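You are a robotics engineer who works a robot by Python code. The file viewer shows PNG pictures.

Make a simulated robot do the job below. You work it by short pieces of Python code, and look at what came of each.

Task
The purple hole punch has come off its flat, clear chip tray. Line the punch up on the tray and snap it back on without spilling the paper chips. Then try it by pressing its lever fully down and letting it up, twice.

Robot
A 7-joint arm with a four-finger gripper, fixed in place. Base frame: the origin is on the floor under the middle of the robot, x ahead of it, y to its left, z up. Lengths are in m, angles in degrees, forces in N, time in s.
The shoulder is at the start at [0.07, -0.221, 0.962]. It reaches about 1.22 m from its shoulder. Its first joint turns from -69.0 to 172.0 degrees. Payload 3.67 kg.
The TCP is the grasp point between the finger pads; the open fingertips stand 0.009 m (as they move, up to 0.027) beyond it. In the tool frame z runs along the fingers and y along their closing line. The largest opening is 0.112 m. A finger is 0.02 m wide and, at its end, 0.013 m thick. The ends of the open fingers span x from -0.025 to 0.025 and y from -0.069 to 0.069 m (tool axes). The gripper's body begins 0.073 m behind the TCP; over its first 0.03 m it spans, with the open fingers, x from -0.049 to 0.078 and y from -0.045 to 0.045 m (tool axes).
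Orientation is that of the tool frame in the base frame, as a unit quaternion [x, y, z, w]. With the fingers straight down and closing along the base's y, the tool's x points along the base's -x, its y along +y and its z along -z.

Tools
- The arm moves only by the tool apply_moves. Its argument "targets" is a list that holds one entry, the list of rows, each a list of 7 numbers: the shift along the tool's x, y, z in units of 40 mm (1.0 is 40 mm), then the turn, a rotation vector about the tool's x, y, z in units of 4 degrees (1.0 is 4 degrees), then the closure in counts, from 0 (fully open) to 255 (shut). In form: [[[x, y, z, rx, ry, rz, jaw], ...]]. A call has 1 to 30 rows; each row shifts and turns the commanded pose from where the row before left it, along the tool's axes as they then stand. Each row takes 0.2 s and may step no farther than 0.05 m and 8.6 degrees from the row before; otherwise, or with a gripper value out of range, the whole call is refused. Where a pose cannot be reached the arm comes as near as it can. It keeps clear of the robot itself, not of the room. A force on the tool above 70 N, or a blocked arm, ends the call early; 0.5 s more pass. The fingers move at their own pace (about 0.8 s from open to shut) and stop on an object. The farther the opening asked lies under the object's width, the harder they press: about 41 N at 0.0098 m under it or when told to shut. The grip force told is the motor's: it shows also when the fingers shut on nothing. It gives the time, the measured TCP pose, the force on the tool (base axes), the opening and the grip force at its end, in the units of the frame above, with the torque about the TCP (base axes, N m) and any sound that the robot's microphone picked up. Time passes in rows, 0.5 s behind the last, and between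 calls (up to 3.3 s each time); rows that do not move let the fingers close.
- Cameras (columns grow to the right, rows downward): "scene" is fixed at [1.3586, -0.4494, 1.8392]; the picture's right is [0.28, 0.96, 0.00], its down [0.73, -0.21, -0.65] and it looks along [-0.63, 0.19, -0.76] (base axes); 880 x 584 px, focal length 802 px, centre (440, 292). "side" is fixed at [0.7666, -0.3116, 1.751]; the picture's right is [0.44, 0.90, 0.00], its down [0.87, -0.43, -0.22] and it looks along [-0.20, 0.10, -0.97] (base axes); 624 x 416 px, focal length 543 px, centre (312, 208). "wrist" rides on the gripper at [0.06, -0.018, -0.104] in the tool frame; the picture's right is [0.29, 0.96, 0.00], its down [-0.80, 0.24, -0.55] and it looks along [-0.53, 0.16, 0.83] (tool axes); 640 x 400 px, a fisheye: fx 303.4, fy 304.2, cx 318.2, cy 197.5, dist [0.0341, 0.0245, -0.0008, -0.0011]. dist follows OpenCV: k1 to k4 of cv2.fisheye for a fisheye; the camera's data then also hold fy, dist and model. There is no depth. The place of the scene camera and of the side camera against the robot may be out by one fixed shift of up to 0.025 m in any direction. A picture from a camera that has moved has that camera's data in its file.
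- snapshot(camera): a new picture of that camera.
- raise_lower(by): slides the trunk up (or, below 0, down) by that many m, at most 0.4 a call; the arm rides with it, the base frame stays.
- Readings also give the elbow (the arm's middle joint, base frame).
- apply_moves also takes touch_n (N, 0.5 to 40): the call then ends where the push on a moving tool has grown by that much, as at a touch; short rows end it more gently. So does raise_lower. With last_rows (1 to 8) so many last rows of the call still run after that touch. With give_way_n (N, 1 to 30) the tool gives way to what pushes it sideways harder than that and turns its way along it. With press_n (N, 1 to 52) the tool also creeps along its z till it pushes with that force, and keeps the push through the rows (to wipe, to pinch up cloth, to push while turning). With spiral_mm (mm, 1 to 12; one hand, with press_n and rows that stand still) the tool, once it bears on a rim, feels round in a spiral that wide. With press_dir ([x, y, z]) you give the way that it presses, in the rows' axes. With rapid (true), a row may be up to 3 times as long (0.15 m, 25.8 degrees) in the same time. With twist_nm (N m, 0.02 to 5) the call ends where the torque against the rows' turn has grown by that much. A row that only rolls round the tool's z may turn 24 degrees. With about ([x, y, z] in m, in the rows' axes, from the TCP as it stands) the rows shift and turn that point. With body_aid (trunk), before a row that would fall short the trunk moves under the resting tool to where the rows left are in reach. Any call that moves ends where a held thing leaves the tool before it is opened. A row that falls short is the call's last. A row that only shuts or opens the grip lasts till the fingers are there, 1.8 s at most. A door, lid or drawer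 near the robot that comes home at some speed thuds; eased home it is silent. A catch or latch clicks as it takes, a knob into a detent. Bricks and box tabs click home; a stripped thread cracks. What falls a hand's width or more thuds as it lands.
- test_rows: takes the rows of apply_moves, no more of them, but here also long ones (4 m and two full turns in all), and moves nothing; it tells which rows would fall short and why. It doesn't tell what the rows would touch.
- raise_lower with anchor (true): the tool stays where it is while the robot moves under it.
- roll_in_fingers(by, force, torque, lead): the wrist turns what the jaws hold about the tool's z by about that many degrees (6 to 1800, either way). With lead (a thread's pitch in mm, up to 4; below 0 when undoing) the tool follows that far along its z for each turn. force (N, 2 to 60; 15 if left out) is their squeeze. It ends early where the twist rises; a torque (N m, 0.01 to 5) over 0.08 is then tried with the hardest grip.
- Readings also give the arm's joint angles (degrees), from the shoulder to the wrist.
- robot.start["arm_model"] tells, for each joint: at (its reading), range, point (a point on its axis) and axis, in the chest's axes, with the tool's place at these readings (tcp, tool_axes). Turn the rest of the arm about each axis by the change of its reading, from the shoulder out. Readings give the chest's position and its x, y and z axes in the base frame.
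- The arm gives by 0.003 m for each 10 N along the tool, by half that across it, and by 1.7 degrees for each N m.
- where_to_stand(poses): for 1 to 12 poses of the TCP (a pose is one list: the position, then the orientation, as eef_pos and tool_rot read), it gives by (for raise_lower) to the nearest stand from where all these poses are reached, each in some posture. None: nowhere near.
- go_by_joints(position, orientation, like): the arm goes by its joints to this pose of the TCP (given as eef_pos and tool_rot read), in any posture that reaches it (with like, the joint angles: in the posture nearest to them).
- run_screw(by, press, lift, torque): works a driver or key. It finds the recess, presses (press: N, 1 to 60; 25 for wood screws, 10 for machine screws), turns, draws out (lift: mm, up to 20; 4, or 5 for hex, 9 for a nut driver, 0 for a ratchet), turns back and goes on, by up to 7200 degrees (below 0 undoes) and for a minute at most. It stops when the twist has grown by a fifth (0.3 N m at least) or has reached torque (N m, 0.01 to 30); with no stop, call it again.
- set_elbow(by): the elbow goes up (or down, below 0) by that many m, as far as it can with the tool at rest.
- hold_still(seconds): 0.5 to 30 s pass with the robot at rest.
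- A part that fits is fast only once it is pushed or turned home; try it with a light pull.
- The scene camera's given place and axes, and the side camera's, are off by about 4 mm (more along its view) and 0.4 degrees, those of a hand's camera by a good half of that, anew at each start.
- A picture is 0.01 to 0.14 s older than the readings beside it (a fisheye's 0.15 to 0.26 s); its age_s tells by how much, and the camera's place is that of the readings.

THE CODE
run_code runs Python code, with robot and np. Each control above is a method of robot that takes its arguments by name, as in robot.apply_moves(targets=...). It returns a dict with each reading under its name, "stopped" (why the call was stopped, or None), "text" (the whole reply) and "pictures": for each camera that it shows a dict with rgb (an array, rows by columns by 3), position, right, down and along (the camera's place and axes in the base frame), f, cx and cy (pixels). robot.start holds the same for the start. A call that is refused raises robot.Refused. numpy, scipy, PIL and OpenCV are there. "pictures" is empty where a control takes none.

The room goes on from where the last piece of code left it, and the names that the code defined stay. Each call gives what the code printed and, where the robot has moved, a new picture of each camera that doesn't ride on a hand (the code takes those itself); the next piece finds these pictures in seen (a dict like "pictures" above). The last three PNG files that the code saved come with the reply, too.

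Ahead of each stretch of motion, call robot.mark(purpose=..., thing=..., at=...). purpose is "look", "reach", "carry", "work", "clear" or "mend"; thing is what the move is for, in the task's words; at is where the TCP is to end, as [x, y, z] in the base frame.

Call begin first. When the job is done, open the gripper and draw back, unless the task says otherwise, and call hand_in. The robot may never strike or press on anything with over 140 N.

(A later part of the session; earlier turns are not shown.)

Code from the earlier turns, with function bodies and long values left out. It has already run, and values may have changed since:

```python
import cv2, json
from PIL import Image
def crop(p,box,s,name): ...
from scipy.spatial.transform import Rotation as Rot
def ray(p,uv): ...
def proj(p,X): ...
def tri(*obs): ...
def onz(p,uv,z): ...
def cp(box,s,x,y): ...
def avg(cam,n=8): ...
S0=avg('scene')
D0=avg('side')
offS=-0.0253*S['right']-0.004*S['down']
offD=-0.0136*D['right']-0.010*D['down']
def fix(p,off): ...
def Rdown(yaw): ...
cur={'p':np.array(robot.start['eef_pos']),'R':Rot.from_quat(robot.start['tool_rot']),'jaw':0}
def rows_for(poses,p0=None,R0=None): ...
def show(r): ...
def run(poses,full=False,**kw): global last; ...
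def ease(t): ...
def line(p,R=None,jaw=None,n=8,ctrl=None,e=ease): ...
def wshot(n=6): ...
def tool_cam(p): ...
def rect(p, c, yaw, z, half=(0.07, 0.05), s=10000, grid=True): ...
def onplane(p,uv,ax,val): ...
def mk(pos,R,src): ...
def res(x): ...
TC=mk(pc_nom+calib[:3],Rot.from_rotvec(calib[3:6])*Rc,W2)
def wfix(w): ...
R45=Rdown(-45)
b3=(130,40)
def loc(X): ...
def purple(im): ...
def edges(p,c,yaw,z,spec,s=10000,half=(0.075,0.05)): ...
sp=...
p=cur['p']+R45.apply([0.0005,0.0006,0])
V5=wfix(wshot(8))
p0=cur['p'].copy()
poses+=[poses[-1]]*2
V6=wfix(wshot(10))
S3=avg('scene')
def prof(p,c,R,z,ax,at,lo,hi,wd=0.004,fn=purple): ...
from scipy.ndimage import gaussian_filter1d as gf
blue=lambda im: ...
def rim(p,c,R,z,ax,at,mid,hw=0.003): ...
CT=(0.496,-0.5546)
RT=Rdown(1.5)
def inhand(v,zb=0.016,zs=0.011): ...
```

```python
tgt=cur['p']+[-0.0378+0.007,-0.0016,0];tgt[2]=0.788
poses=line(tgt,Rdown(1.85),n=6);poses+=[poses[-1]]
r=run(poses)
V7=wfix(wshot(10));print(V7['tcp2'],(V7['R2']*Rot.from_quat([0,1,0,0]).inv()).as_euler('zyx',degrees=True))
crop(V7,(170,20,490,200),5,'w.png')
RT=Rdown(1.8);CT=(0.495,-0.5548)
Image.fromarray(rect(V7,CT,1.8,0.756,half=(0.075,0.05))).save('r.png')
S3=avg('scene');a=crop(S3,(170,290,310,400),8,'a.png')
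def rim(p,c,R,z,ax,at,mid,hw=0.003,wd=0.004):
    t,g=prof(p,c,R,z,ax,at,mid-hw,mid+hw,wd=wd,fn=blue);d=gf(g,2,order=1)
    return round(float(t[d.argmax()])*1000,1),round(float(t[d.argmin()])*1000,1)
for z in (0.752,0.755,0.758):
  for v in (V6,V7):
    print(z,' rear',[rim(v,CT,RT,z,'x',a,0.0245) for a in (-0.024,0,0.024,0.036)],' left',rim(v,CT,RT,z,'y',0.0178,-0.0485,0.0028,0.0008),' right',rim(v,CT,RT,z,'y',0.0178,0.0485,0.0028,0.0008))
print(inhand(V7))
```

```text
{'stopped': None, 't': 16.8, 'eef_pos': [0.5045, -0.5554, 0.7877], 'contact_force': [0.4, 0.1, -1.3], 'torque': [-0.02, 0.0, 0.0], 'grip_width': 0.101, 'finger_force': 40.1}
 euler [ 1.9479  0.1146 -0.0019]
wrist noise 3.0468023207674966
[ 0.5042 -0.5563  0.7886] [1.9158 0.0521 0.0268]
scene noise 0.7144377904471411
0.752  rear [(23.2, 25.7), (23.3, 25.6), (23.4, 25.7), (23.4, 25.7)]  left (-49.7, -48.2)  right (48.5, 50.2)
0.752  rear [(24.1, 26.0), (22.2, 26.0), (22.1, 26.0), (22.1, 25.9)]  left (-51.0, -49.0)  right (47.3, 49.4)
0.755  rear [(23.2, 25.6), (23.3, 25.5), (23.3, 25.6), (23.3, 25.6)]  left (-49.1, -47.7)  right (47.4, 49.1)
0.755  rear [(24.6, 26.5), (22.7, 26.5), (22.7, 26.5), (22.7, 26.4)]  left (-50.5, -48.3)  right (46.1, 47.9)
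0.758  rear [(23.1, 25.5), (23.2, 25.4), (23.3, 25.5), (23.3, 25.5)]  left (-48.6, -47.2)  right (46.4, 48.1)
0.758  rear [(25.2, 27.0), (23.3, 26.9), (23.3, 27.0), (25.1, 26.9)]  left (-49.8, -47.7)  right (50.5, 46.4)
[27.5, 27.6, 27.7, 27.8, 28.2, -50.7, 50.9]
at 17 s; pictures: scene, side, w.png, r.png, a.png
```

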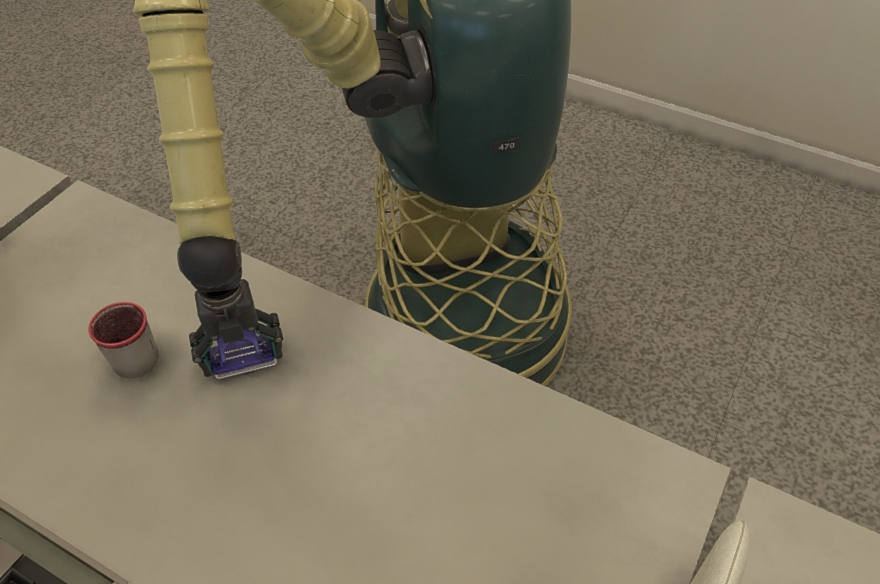

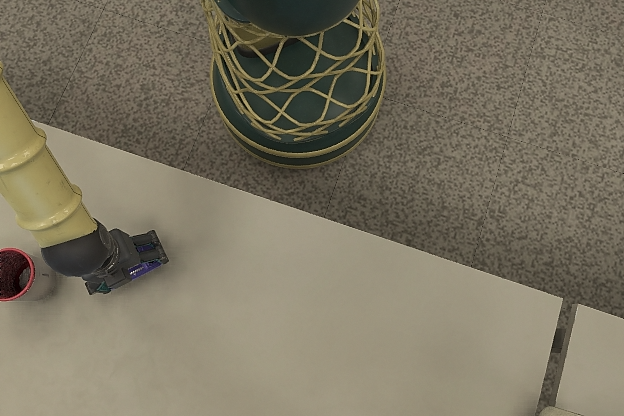

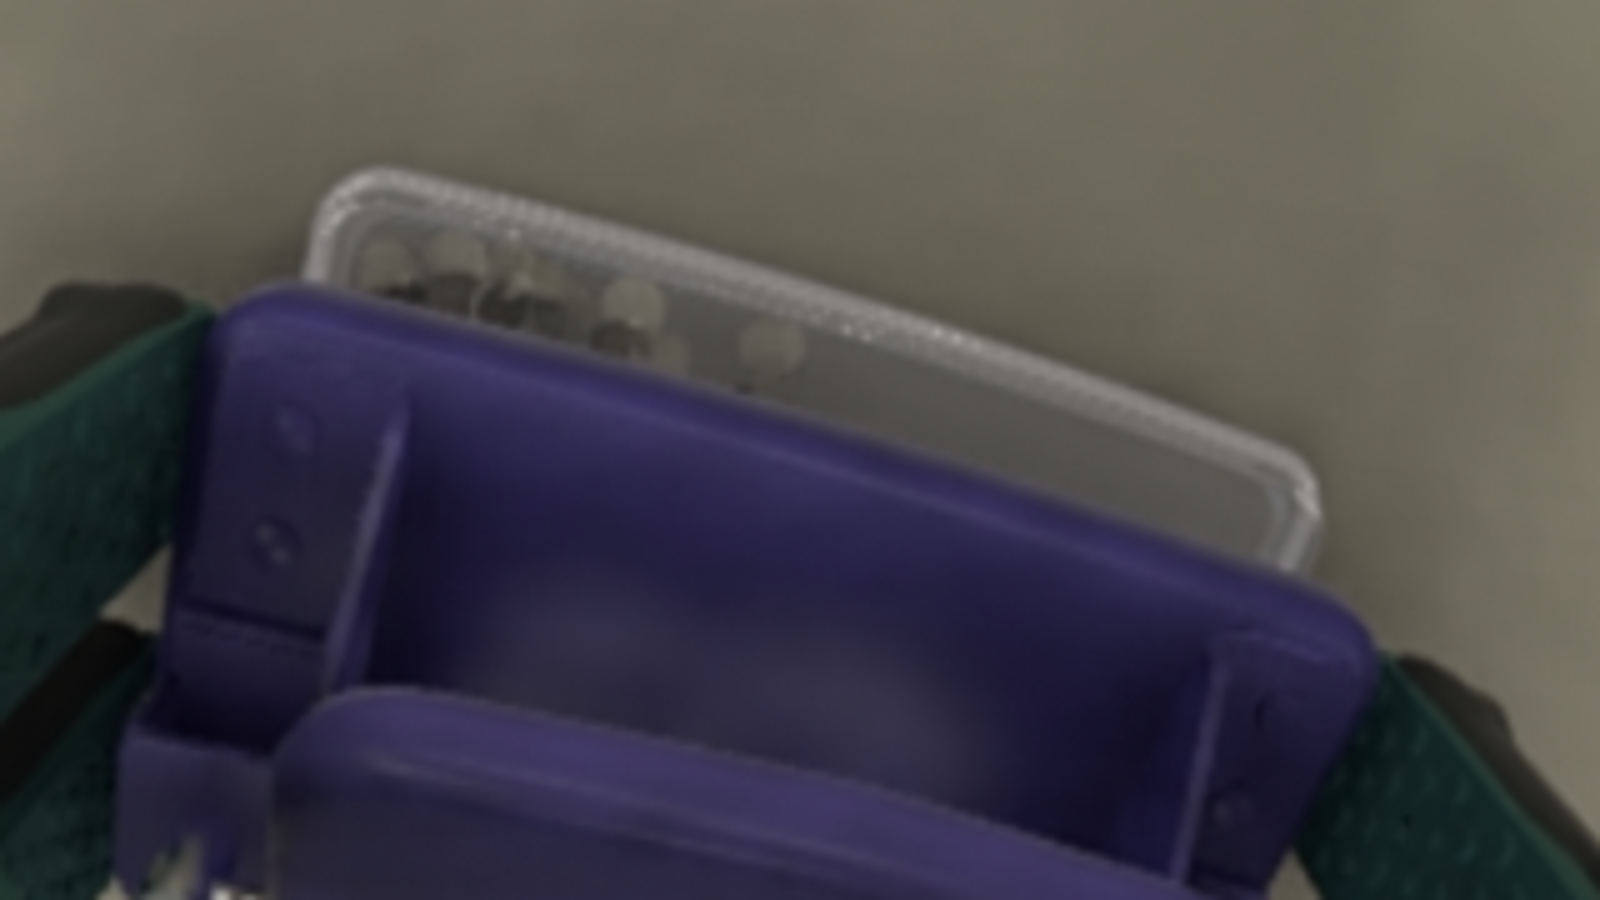

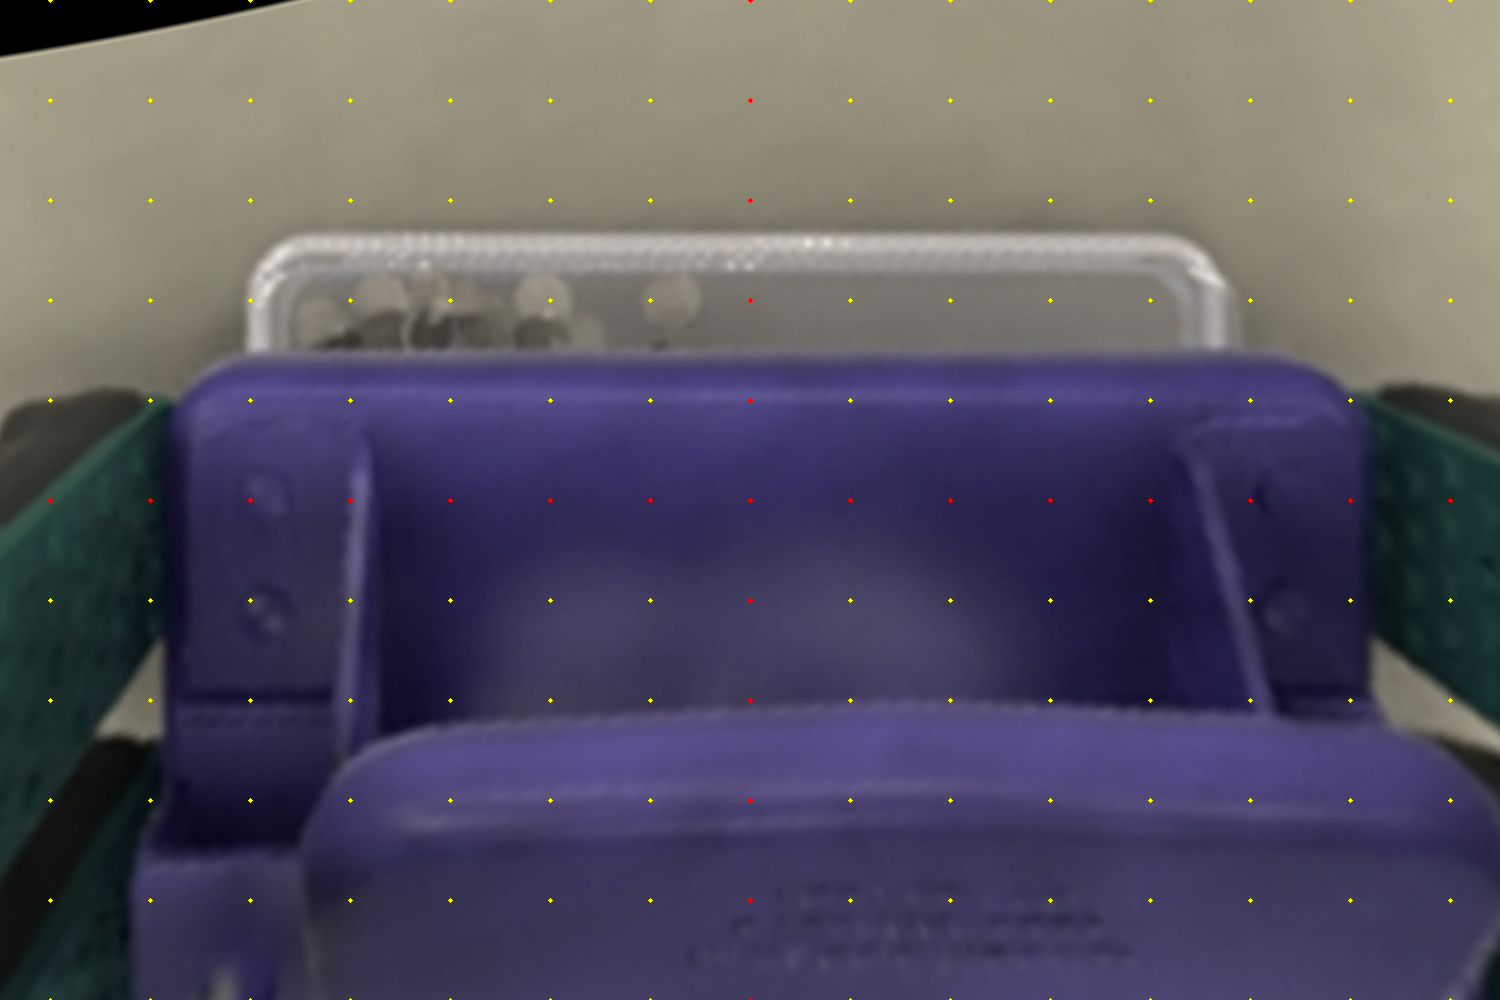

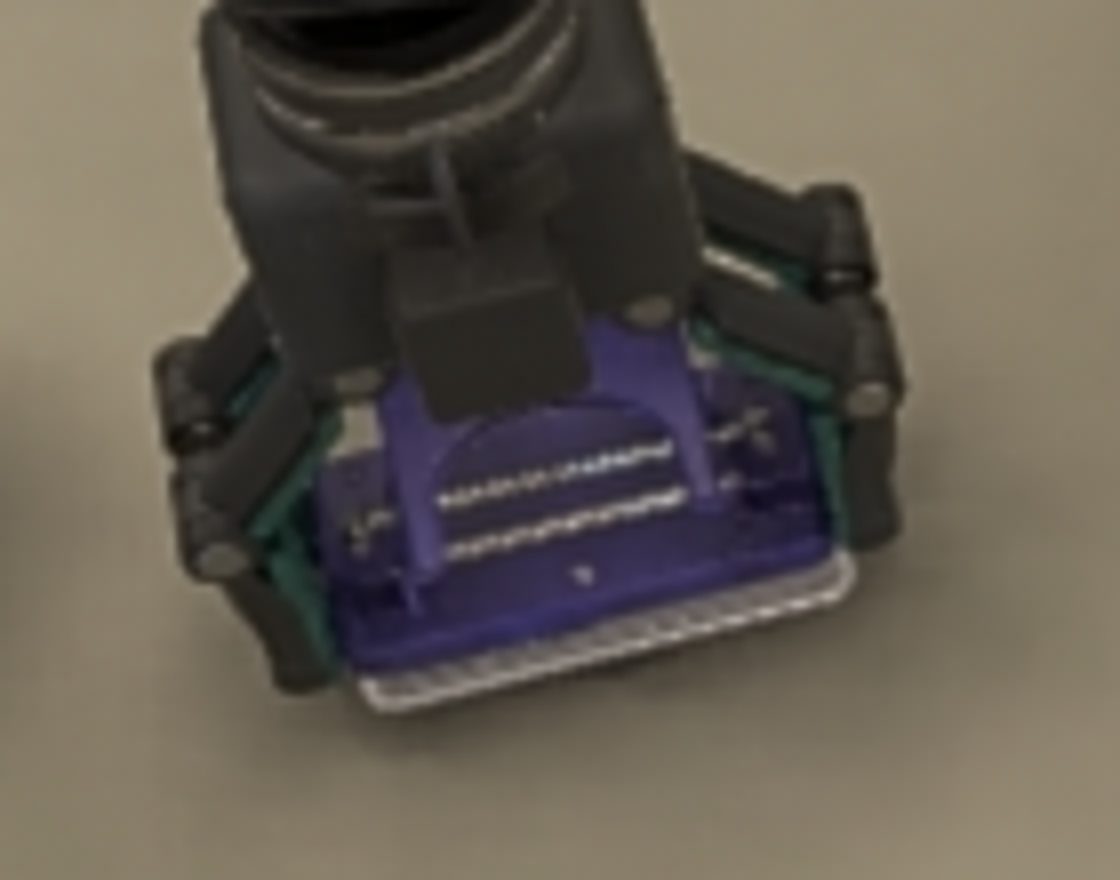

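```python
tgt=cur['p']+cur['R'].apply([0.0076,0.0012,0]);tgt[2]=0.782
poses=line(tgt,n=4);poses+=[poses[-1]]
r=run(poses)
V8=wfix(wshot(10));print(V8['tcp2'],(V8['R2']*Rot.from_quat([0,1,0,0]).inv()).as_euler('zyx',degrees=True))
crop(V8,(170,20,490,200),5,'w.png')
Image.fromarray(np.vstack([rect(V7,V7['tcp2']+cur['R'].apply([0.0076,0.0012,0]),1.85,0.751,half=(0.075,0.05))[150:500],rect(V8,V8['tcp2'],1.85,0.751,half=(0.075,0.05))[150:500],rect(V8,V8['tcp2'],1.85,V8['tcp2'][2]-0.015,half=(0.075,0.05))[150:500]])).save('r.png')
S3=avg('scene');a=crop(S3,(170,290,310,400),8,'a.png')
print([rim(V8,V8['tcp2'],cur['R'],0.7505,'x',a,0.026) for a in (-0.036,-0.024,0,0.024,0.036)])
print(inhand(V8))
```

```text
{'stopped': None, 't': 17.8, 'eef_pos': [0.4958, -0.5532, 0.7824], 'contact_force': [-0.5, 0.5, -0.8], 'torque': [0.02, 0.04, -0.06], 'grip_width': 0.101, 'finger_force': 40.4}
 euler [ 1.9479  0.1146 -0.0019]
wrist noise 4.687681479790501
[ 0.4964 -0.5543  0.7807] [ 1.9408  0.0913 -0.0971]
scene noise 0.7144496127098897
[(24.5, 28.4), (26.5, 28.4), (26.6, 28.4), (26.5, 28.4), (26.6, 28.4)]
[28.0, 28.1, 28.2, 28.3, 28.4, -50.7, 50.7]
at 18 s; pictures: scene, side, w.png, r.png, a.png
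```

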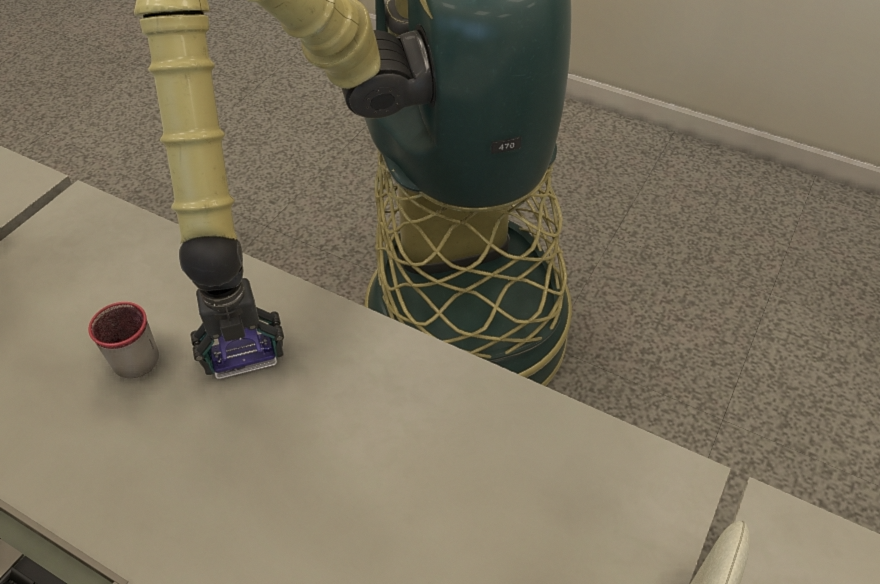

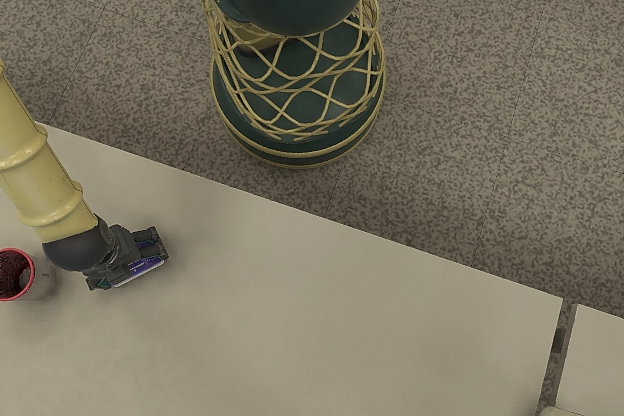

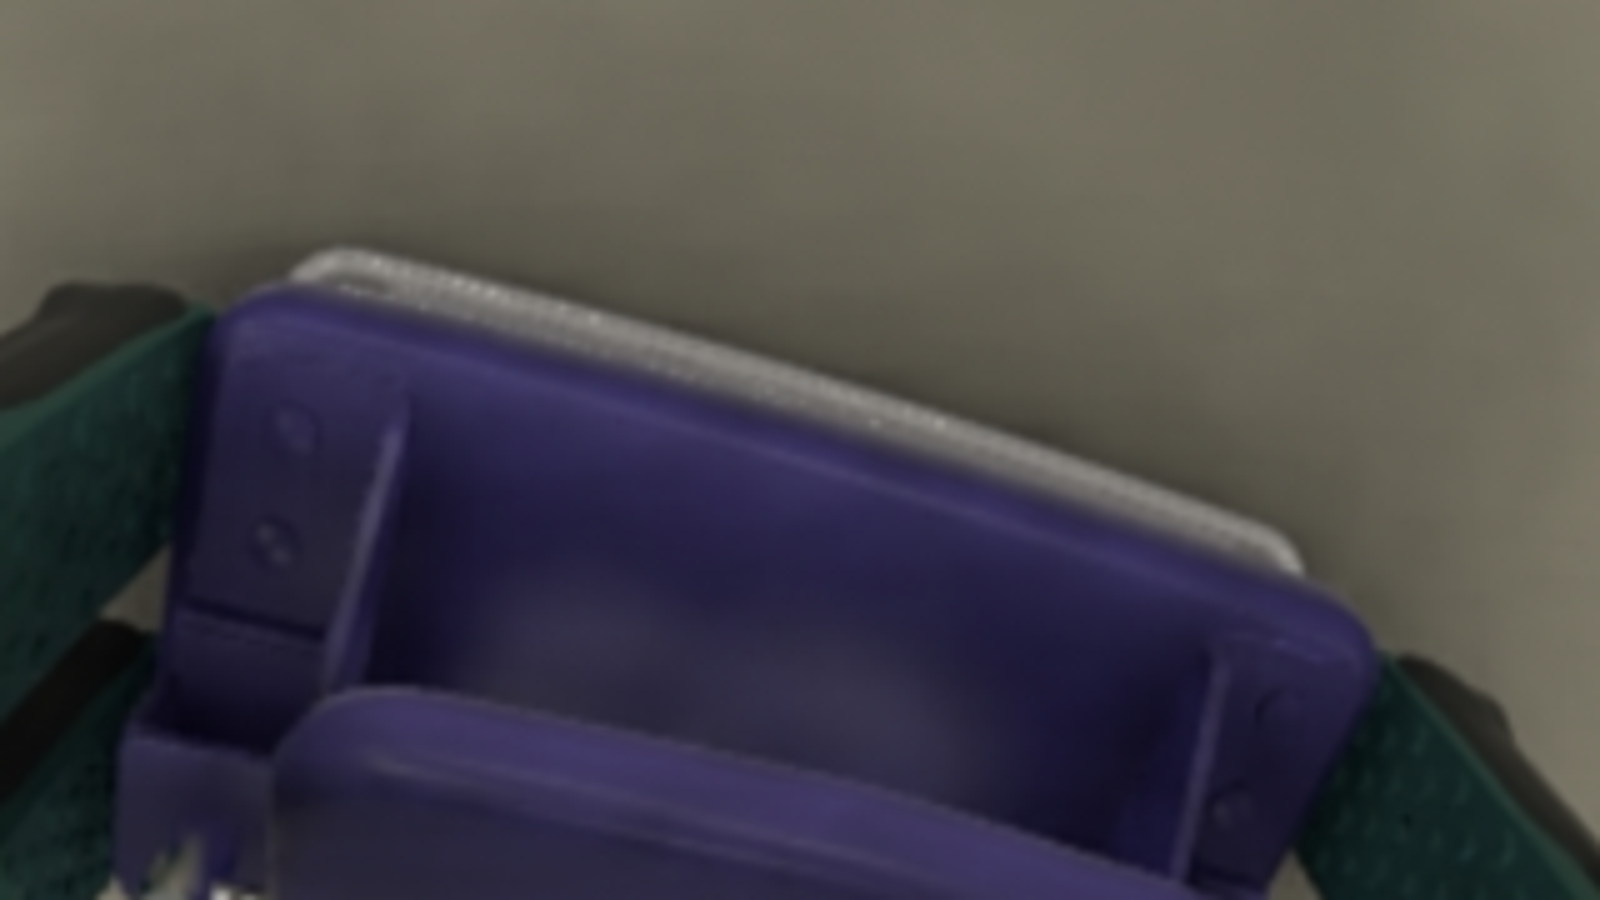

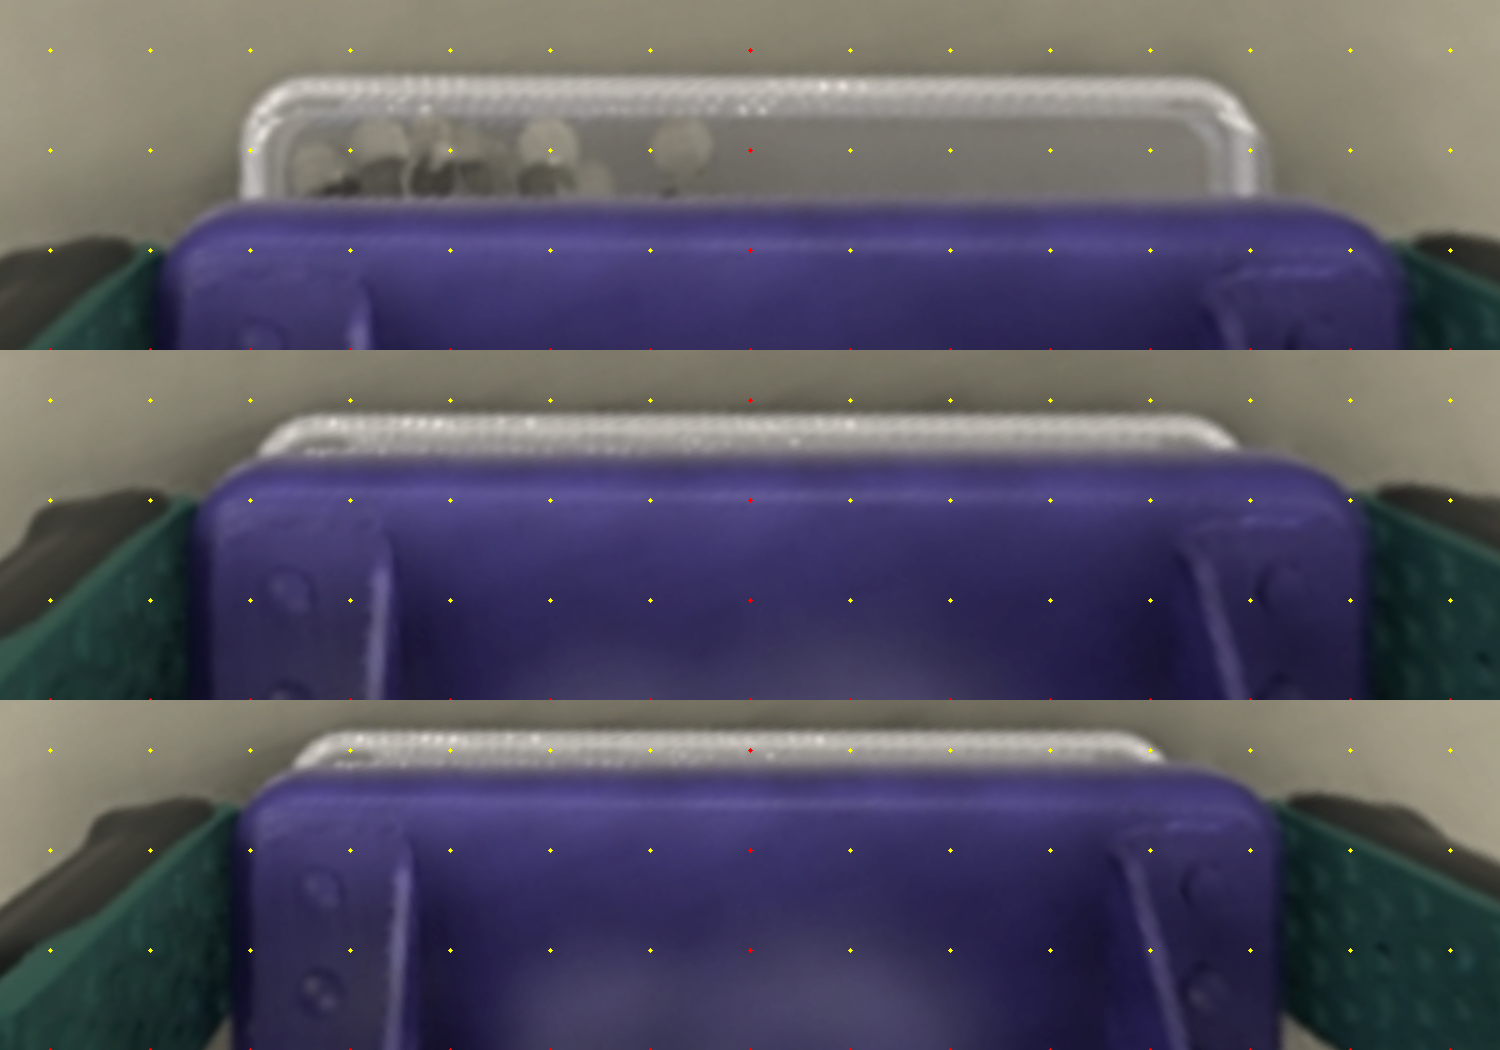

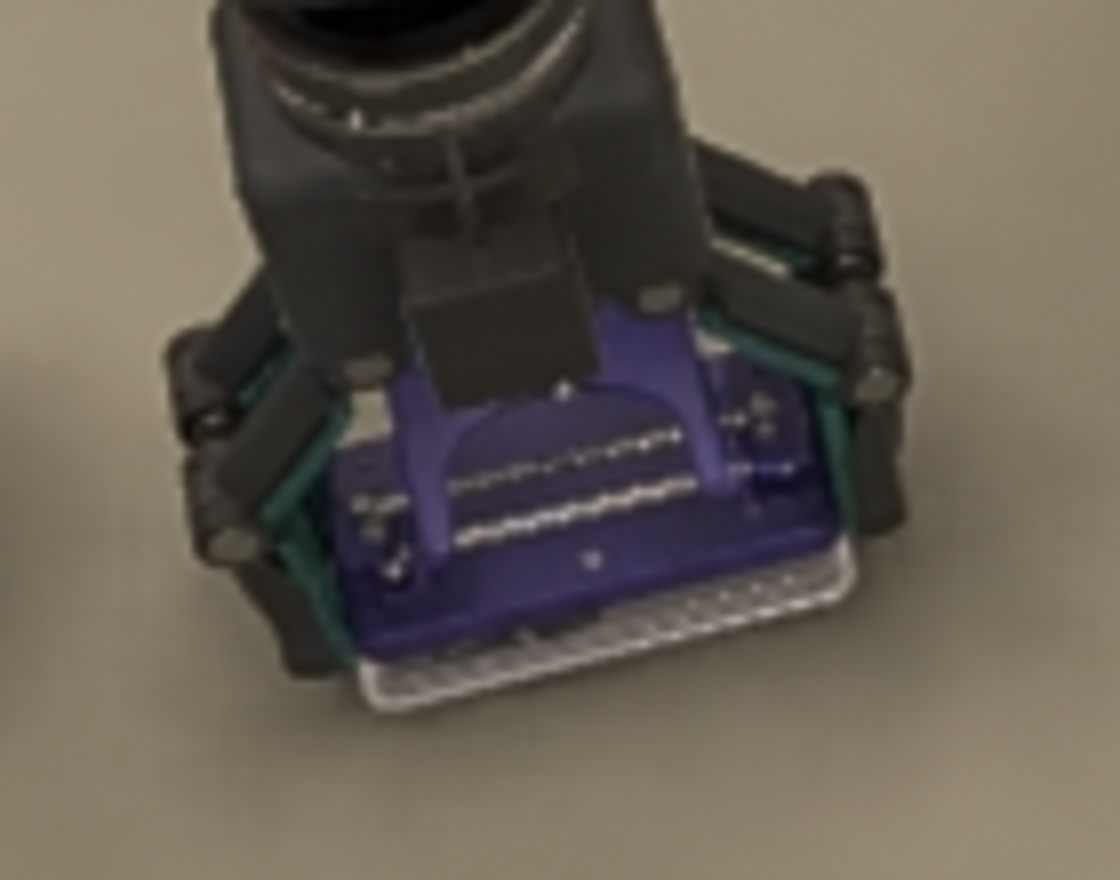

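```python
robot.mark(purpose='carry',thing='purple hole punch',at=[0.4955,-0.554,0.770])
p=cur['p']+cur['R'].apply([0.0007,0,0])
ds=[0.0015,0.003,0.0045]+list(np.arange(0.0053,0.0161,0.0007))
r=run([(p+[0,0,-d],cur['R'],58) for d in ds],touch_n=4,full=True)
V9=wfix(wshot(10));print(V9['tcp2'],(V9['R2']*Rot.from_quat([0,1,0,0]).inv()).as_euler('zyx',degrees=True))
crop(V9,(170,20,490,200),5,'w.png')
S3=avg('scene');a=crop(S3,(170,290,310,400),8,'a.png')
D3=avg('side');a=crop(D3,(75,215,185,300),10,'b.png')
print(inhand(V9))
```

```text
t: 20.5
eef_pos: [0.4963, -0.5538, 0.7749]
tool_rot: [-0.017, 1.0, 0.001, -0.001]
contact_force: [0.5, -1.0, -0.2]
torque: [0.07, -0.05, 0.0]
grip_width: 0.101
finger_force: 39.7
joint angles: [164.9, 29.4, -28.6, 123.1, -32.6, -32.9, -10.6]
elbow: [0.2196, -0.4915, 1.3842]
joints allow a turn about the tool's z of: [270.0, -170.0]
trunk travel left (down, up): [-0.41, 0.43]
chest position: [-0.0007, -0.0012, 0.9618]
chest axes: [[1.0, 0.0, -0.0001], [0.0, 1.0, 0.0006], [0.0001, -0.0006, 1.0]]
stopped in row 11: the force on the tool changed by as much as was asked; the commanded pose now lies on the row's line, as far along as the tool got
wrist noise 2.869460934788175
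[ 0.4971 -0.5529  0.7742] [1.9226 0.0056 0.1489]
scene noise 0.7144251111821287
side noise 0.7347542222632413
[28.1, 28.0, 28.0, 28.0, 27.8, -50.7, 50.9]
at 20 s; pictures: scene, side, w.png, a.png, b.png
```

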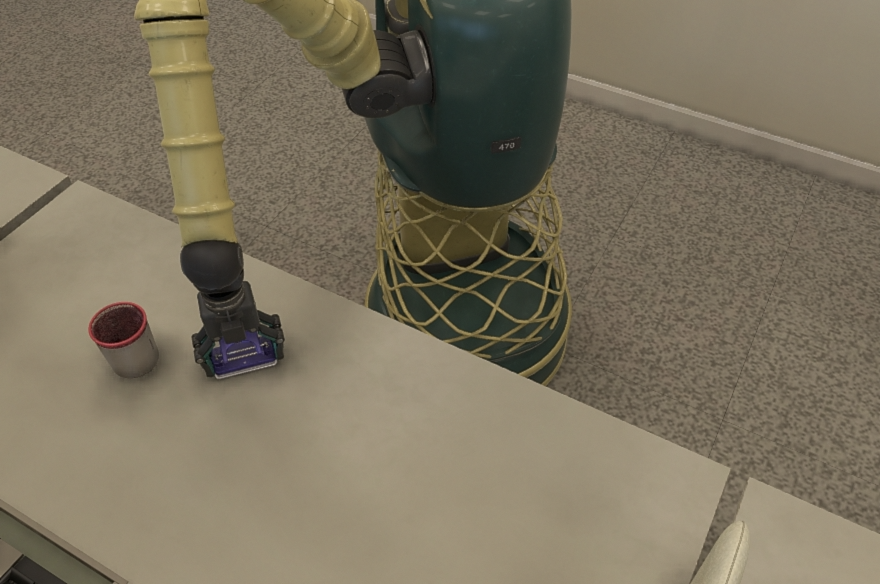

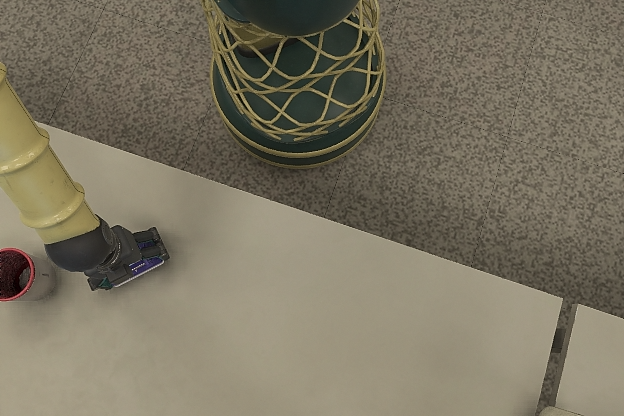

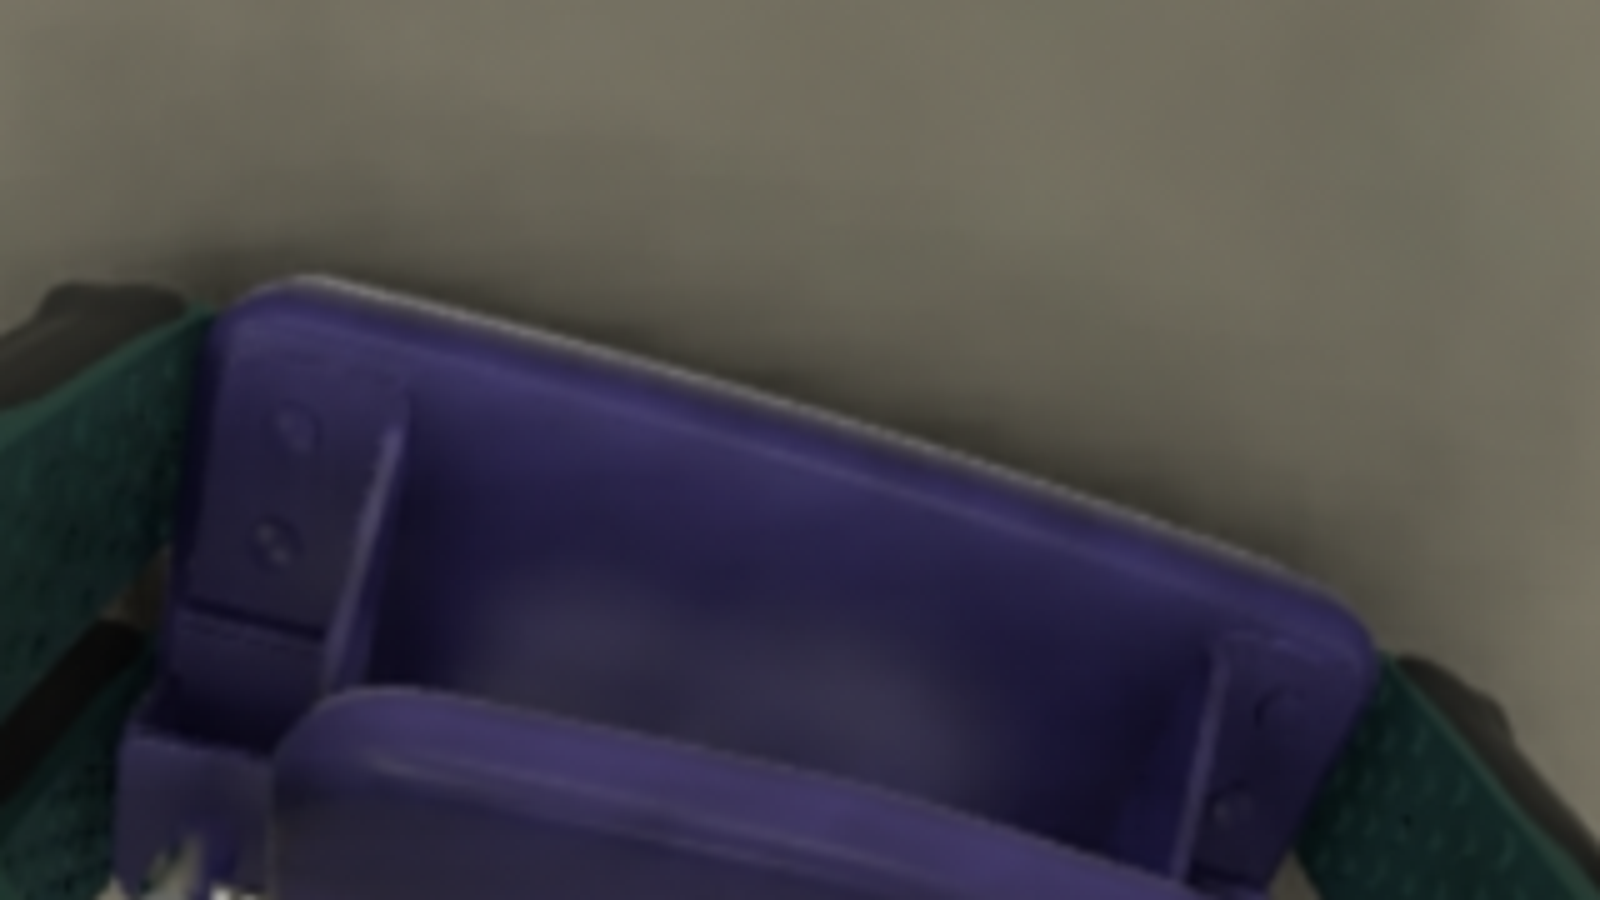

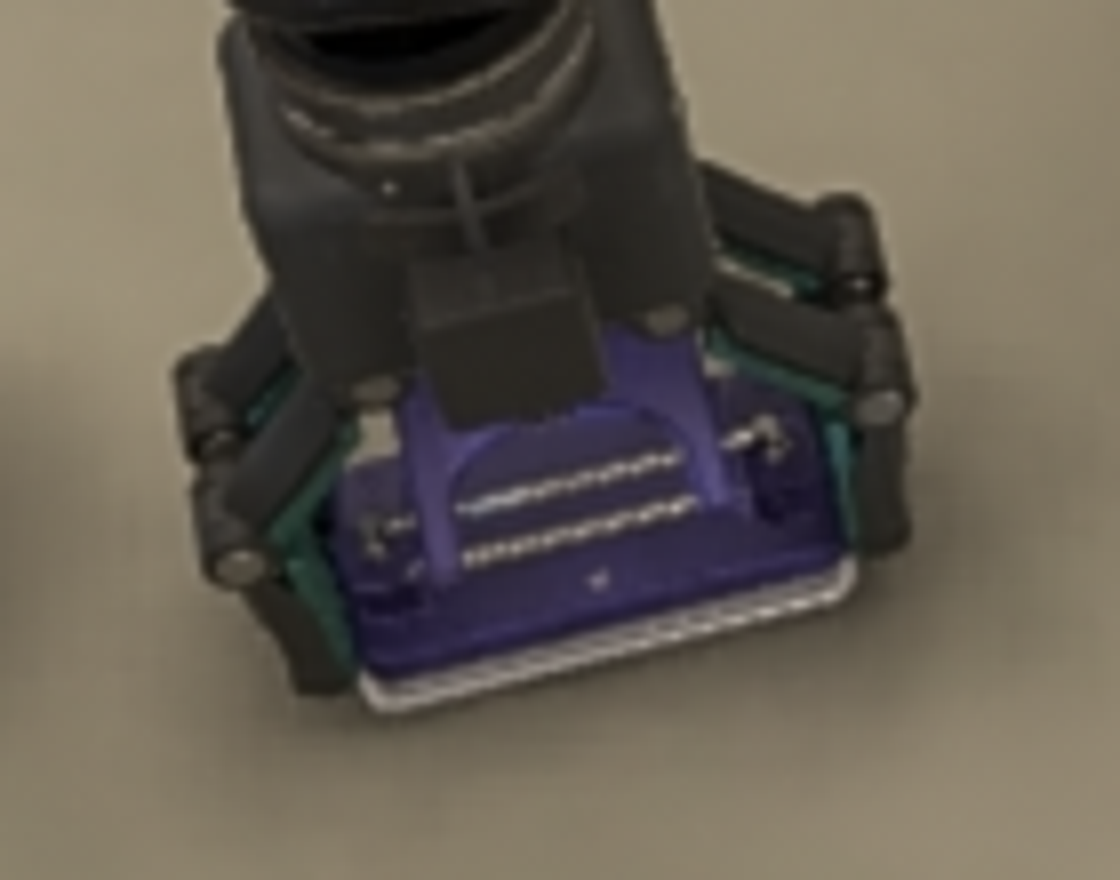

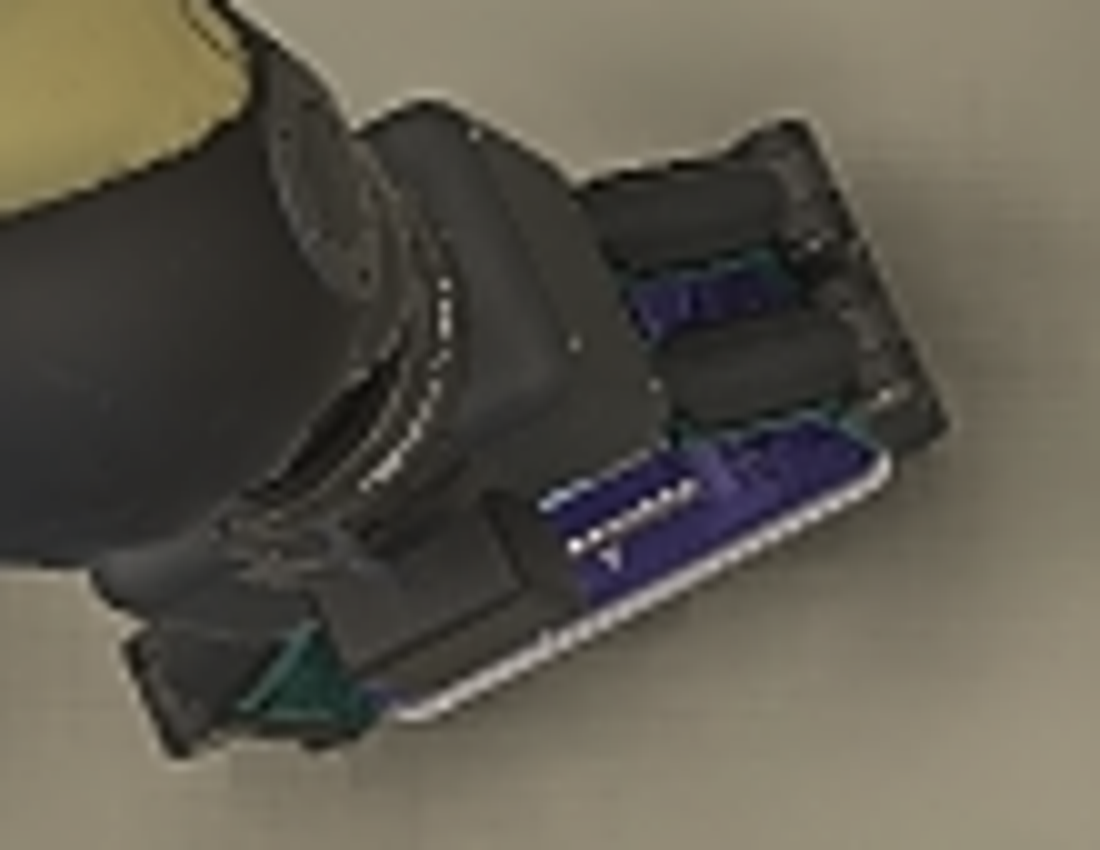

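```python
Image.fromarray(np.vstack([rect(V8,V8['tcp2'],1.9,V8['tcp2'][2]-0.0312,half=(0.075,0.05))[150:400],rect(V9,V9['tcp2'],1.9,V9['tcp2'][2]-0.024,half=(0.075,0.05))[150:400],rect(V9,V9['tcp2'],1.9,V9['tcp2'][2]-0.016,half=(0.075,0.05))[150:400],rect(V5,V5['tcp2'],-45.05,V5['tcp2'][2]-0.016,half=(0.075,0.05))[150:400]])).save('r.png')
def f2(p,off): return fix(p,off)
cS=(0.4955,-0.5615);cD=(0.493,-0.559)
ims=[rect(f2(S0,offS),cS,1.8,0.744,s=7000),rect(f2(S3,offS),cS,1.8,0.744,s=7000),rect(f2(S3,offS),cS,1.8,0.7525,s=7000)]
ims2=[rect(f2(D0,offD),cD,1.8,0.744,s=7000),rect(f2(D3,offD),cD,1.8,0.744,s=7000),rect(f2(D3,offD),cD,1.8,0.7525,s=7000)]
Image.fromarray(np.hstack([np.vstack([i[330:650] for i in ims]),np.vstack([i[330:650] for i in ims2])])).save('r2.png')
for nm,p,c in (('S0',f2(S0,offS),cS),('S3',f2(S3,offS),cS),('D0',f2(D0,offD),cD),('D3',f2(D3,offD),cD)):
    t,g=prof(p,c,RT,0.744,'x',0.018,-0.034,-0.014,wd=0.02,fn=lambda im:im[...,1]);print(nm,np.round(g[::10]).astype(int))
    t,g=prof(p,c,RT,0.744,'x',0.018,-0.034,-0.014,wd=0.02);print(nm,np.round(g[::10]).astype(int))
t_=dict(TC)
for nm,v in (('V5',V5),('V7',V7),('V8',V8),('V9',V9)):
    t_['rgb']=v['rgb']
    t,g=prof(t_,(0,0),Rot.identity(),0.016,'x',0.01,0.025,0.033,wd=0.02,fn=lambda im:im[...,1]);print(nm,np.round(g[::3]).astype(int))
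    t,g=prof(t_,(0,0),Rot.identity(),0.016,'x',0.01,0.025,0.033,wd=0.02);print(nm,np.round(g[::3]).astype(int))
```

```text
S0 [141 141 141 141 140 140 140 139 138 136 133 130 126 124 125 134 147 150 138 125 121]
S0 [-24 -24 -24 -24 -24 -24 -24 -23 -23 -23 -22 -22 -20 -19 -17 -15 -14 -12 -10 -10  -9]
S3 [ 98  97  95  93  92  91  89  87  84  81  77  70  63  60  71 100 134 143 126 109 105]
S3 [-15 -15 -15 -15 -14 -14 -14 -14 -13 -12 -12 -11 -10  -9  -9  -8  -8  -7  -6  -5  -3]
D0 [149 148 147 146 143 139 135 129 122 138 166 160 132 131 152 154 139 135 139 140 141]
D0 [-23 -22 -22 -22 -21 -21 -20 -18 -16 -13 -11  -9  -9 -10 -12 -13 -14 -15 -15 -15 -15]
D3 [ 98  95  92  88  85  83  78  68  68 105 157 166 123  68  37  35  44  47  47  46  44]
D3 [-14 -13 -13 -13 -12 -12 -11 -10  -9  -7  -4   0   7  16  24  31  35  37  37  36  34]
V5 [50 45 43 41 40 39 39 42 47 52 57 60 60 58 58 58 59 60 61 63 64 65 66 68 68 69 70]
V5 [37 38 38 37 35 31 27 23 18 14  9  4  0 -4 -6 -7 -8 -8 -8 -8 -8 -8 -8 -9 -9 -9 -9]
V7 [51 47 45 44 44 44 46 50 56 63 71 76 77 77 77 77 78 78 78 79 80 81 81 82 83 84 85]
V7 [42 42 42 41 39 36 32 27 22 18 13  7  3 -1 -3 -4 -4 -5 -5 -4 -4 -5 -5 -5 -5 -5 -5]
V8 [ 51  48  46  45  44  44  46  50  56  63  73  84  94 102 107 110 117 126 132 132 127 115  95  75  65  65  68]
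V8 [42 42 42 41 38 35 31 26 21 16 12  7  3  0 -2 -3 -3 -4 -4 -4 -4 -4 -5 -6 -7 -8 -9]
V9 [51 47 45 43 42 42 44 48 53 61 72 84 88 78 63 55 54 56 59 61 63 65 68 70 71 73 75]
V9 [ 41  41  41  39  37  33  29  24  20  15  10   5   1  -2  -5  -6  -7  -7  -8  -8  -8  -8  -9  -9  -9  -9 -10]
at 20 s; pictures: r.png, r2.png
```

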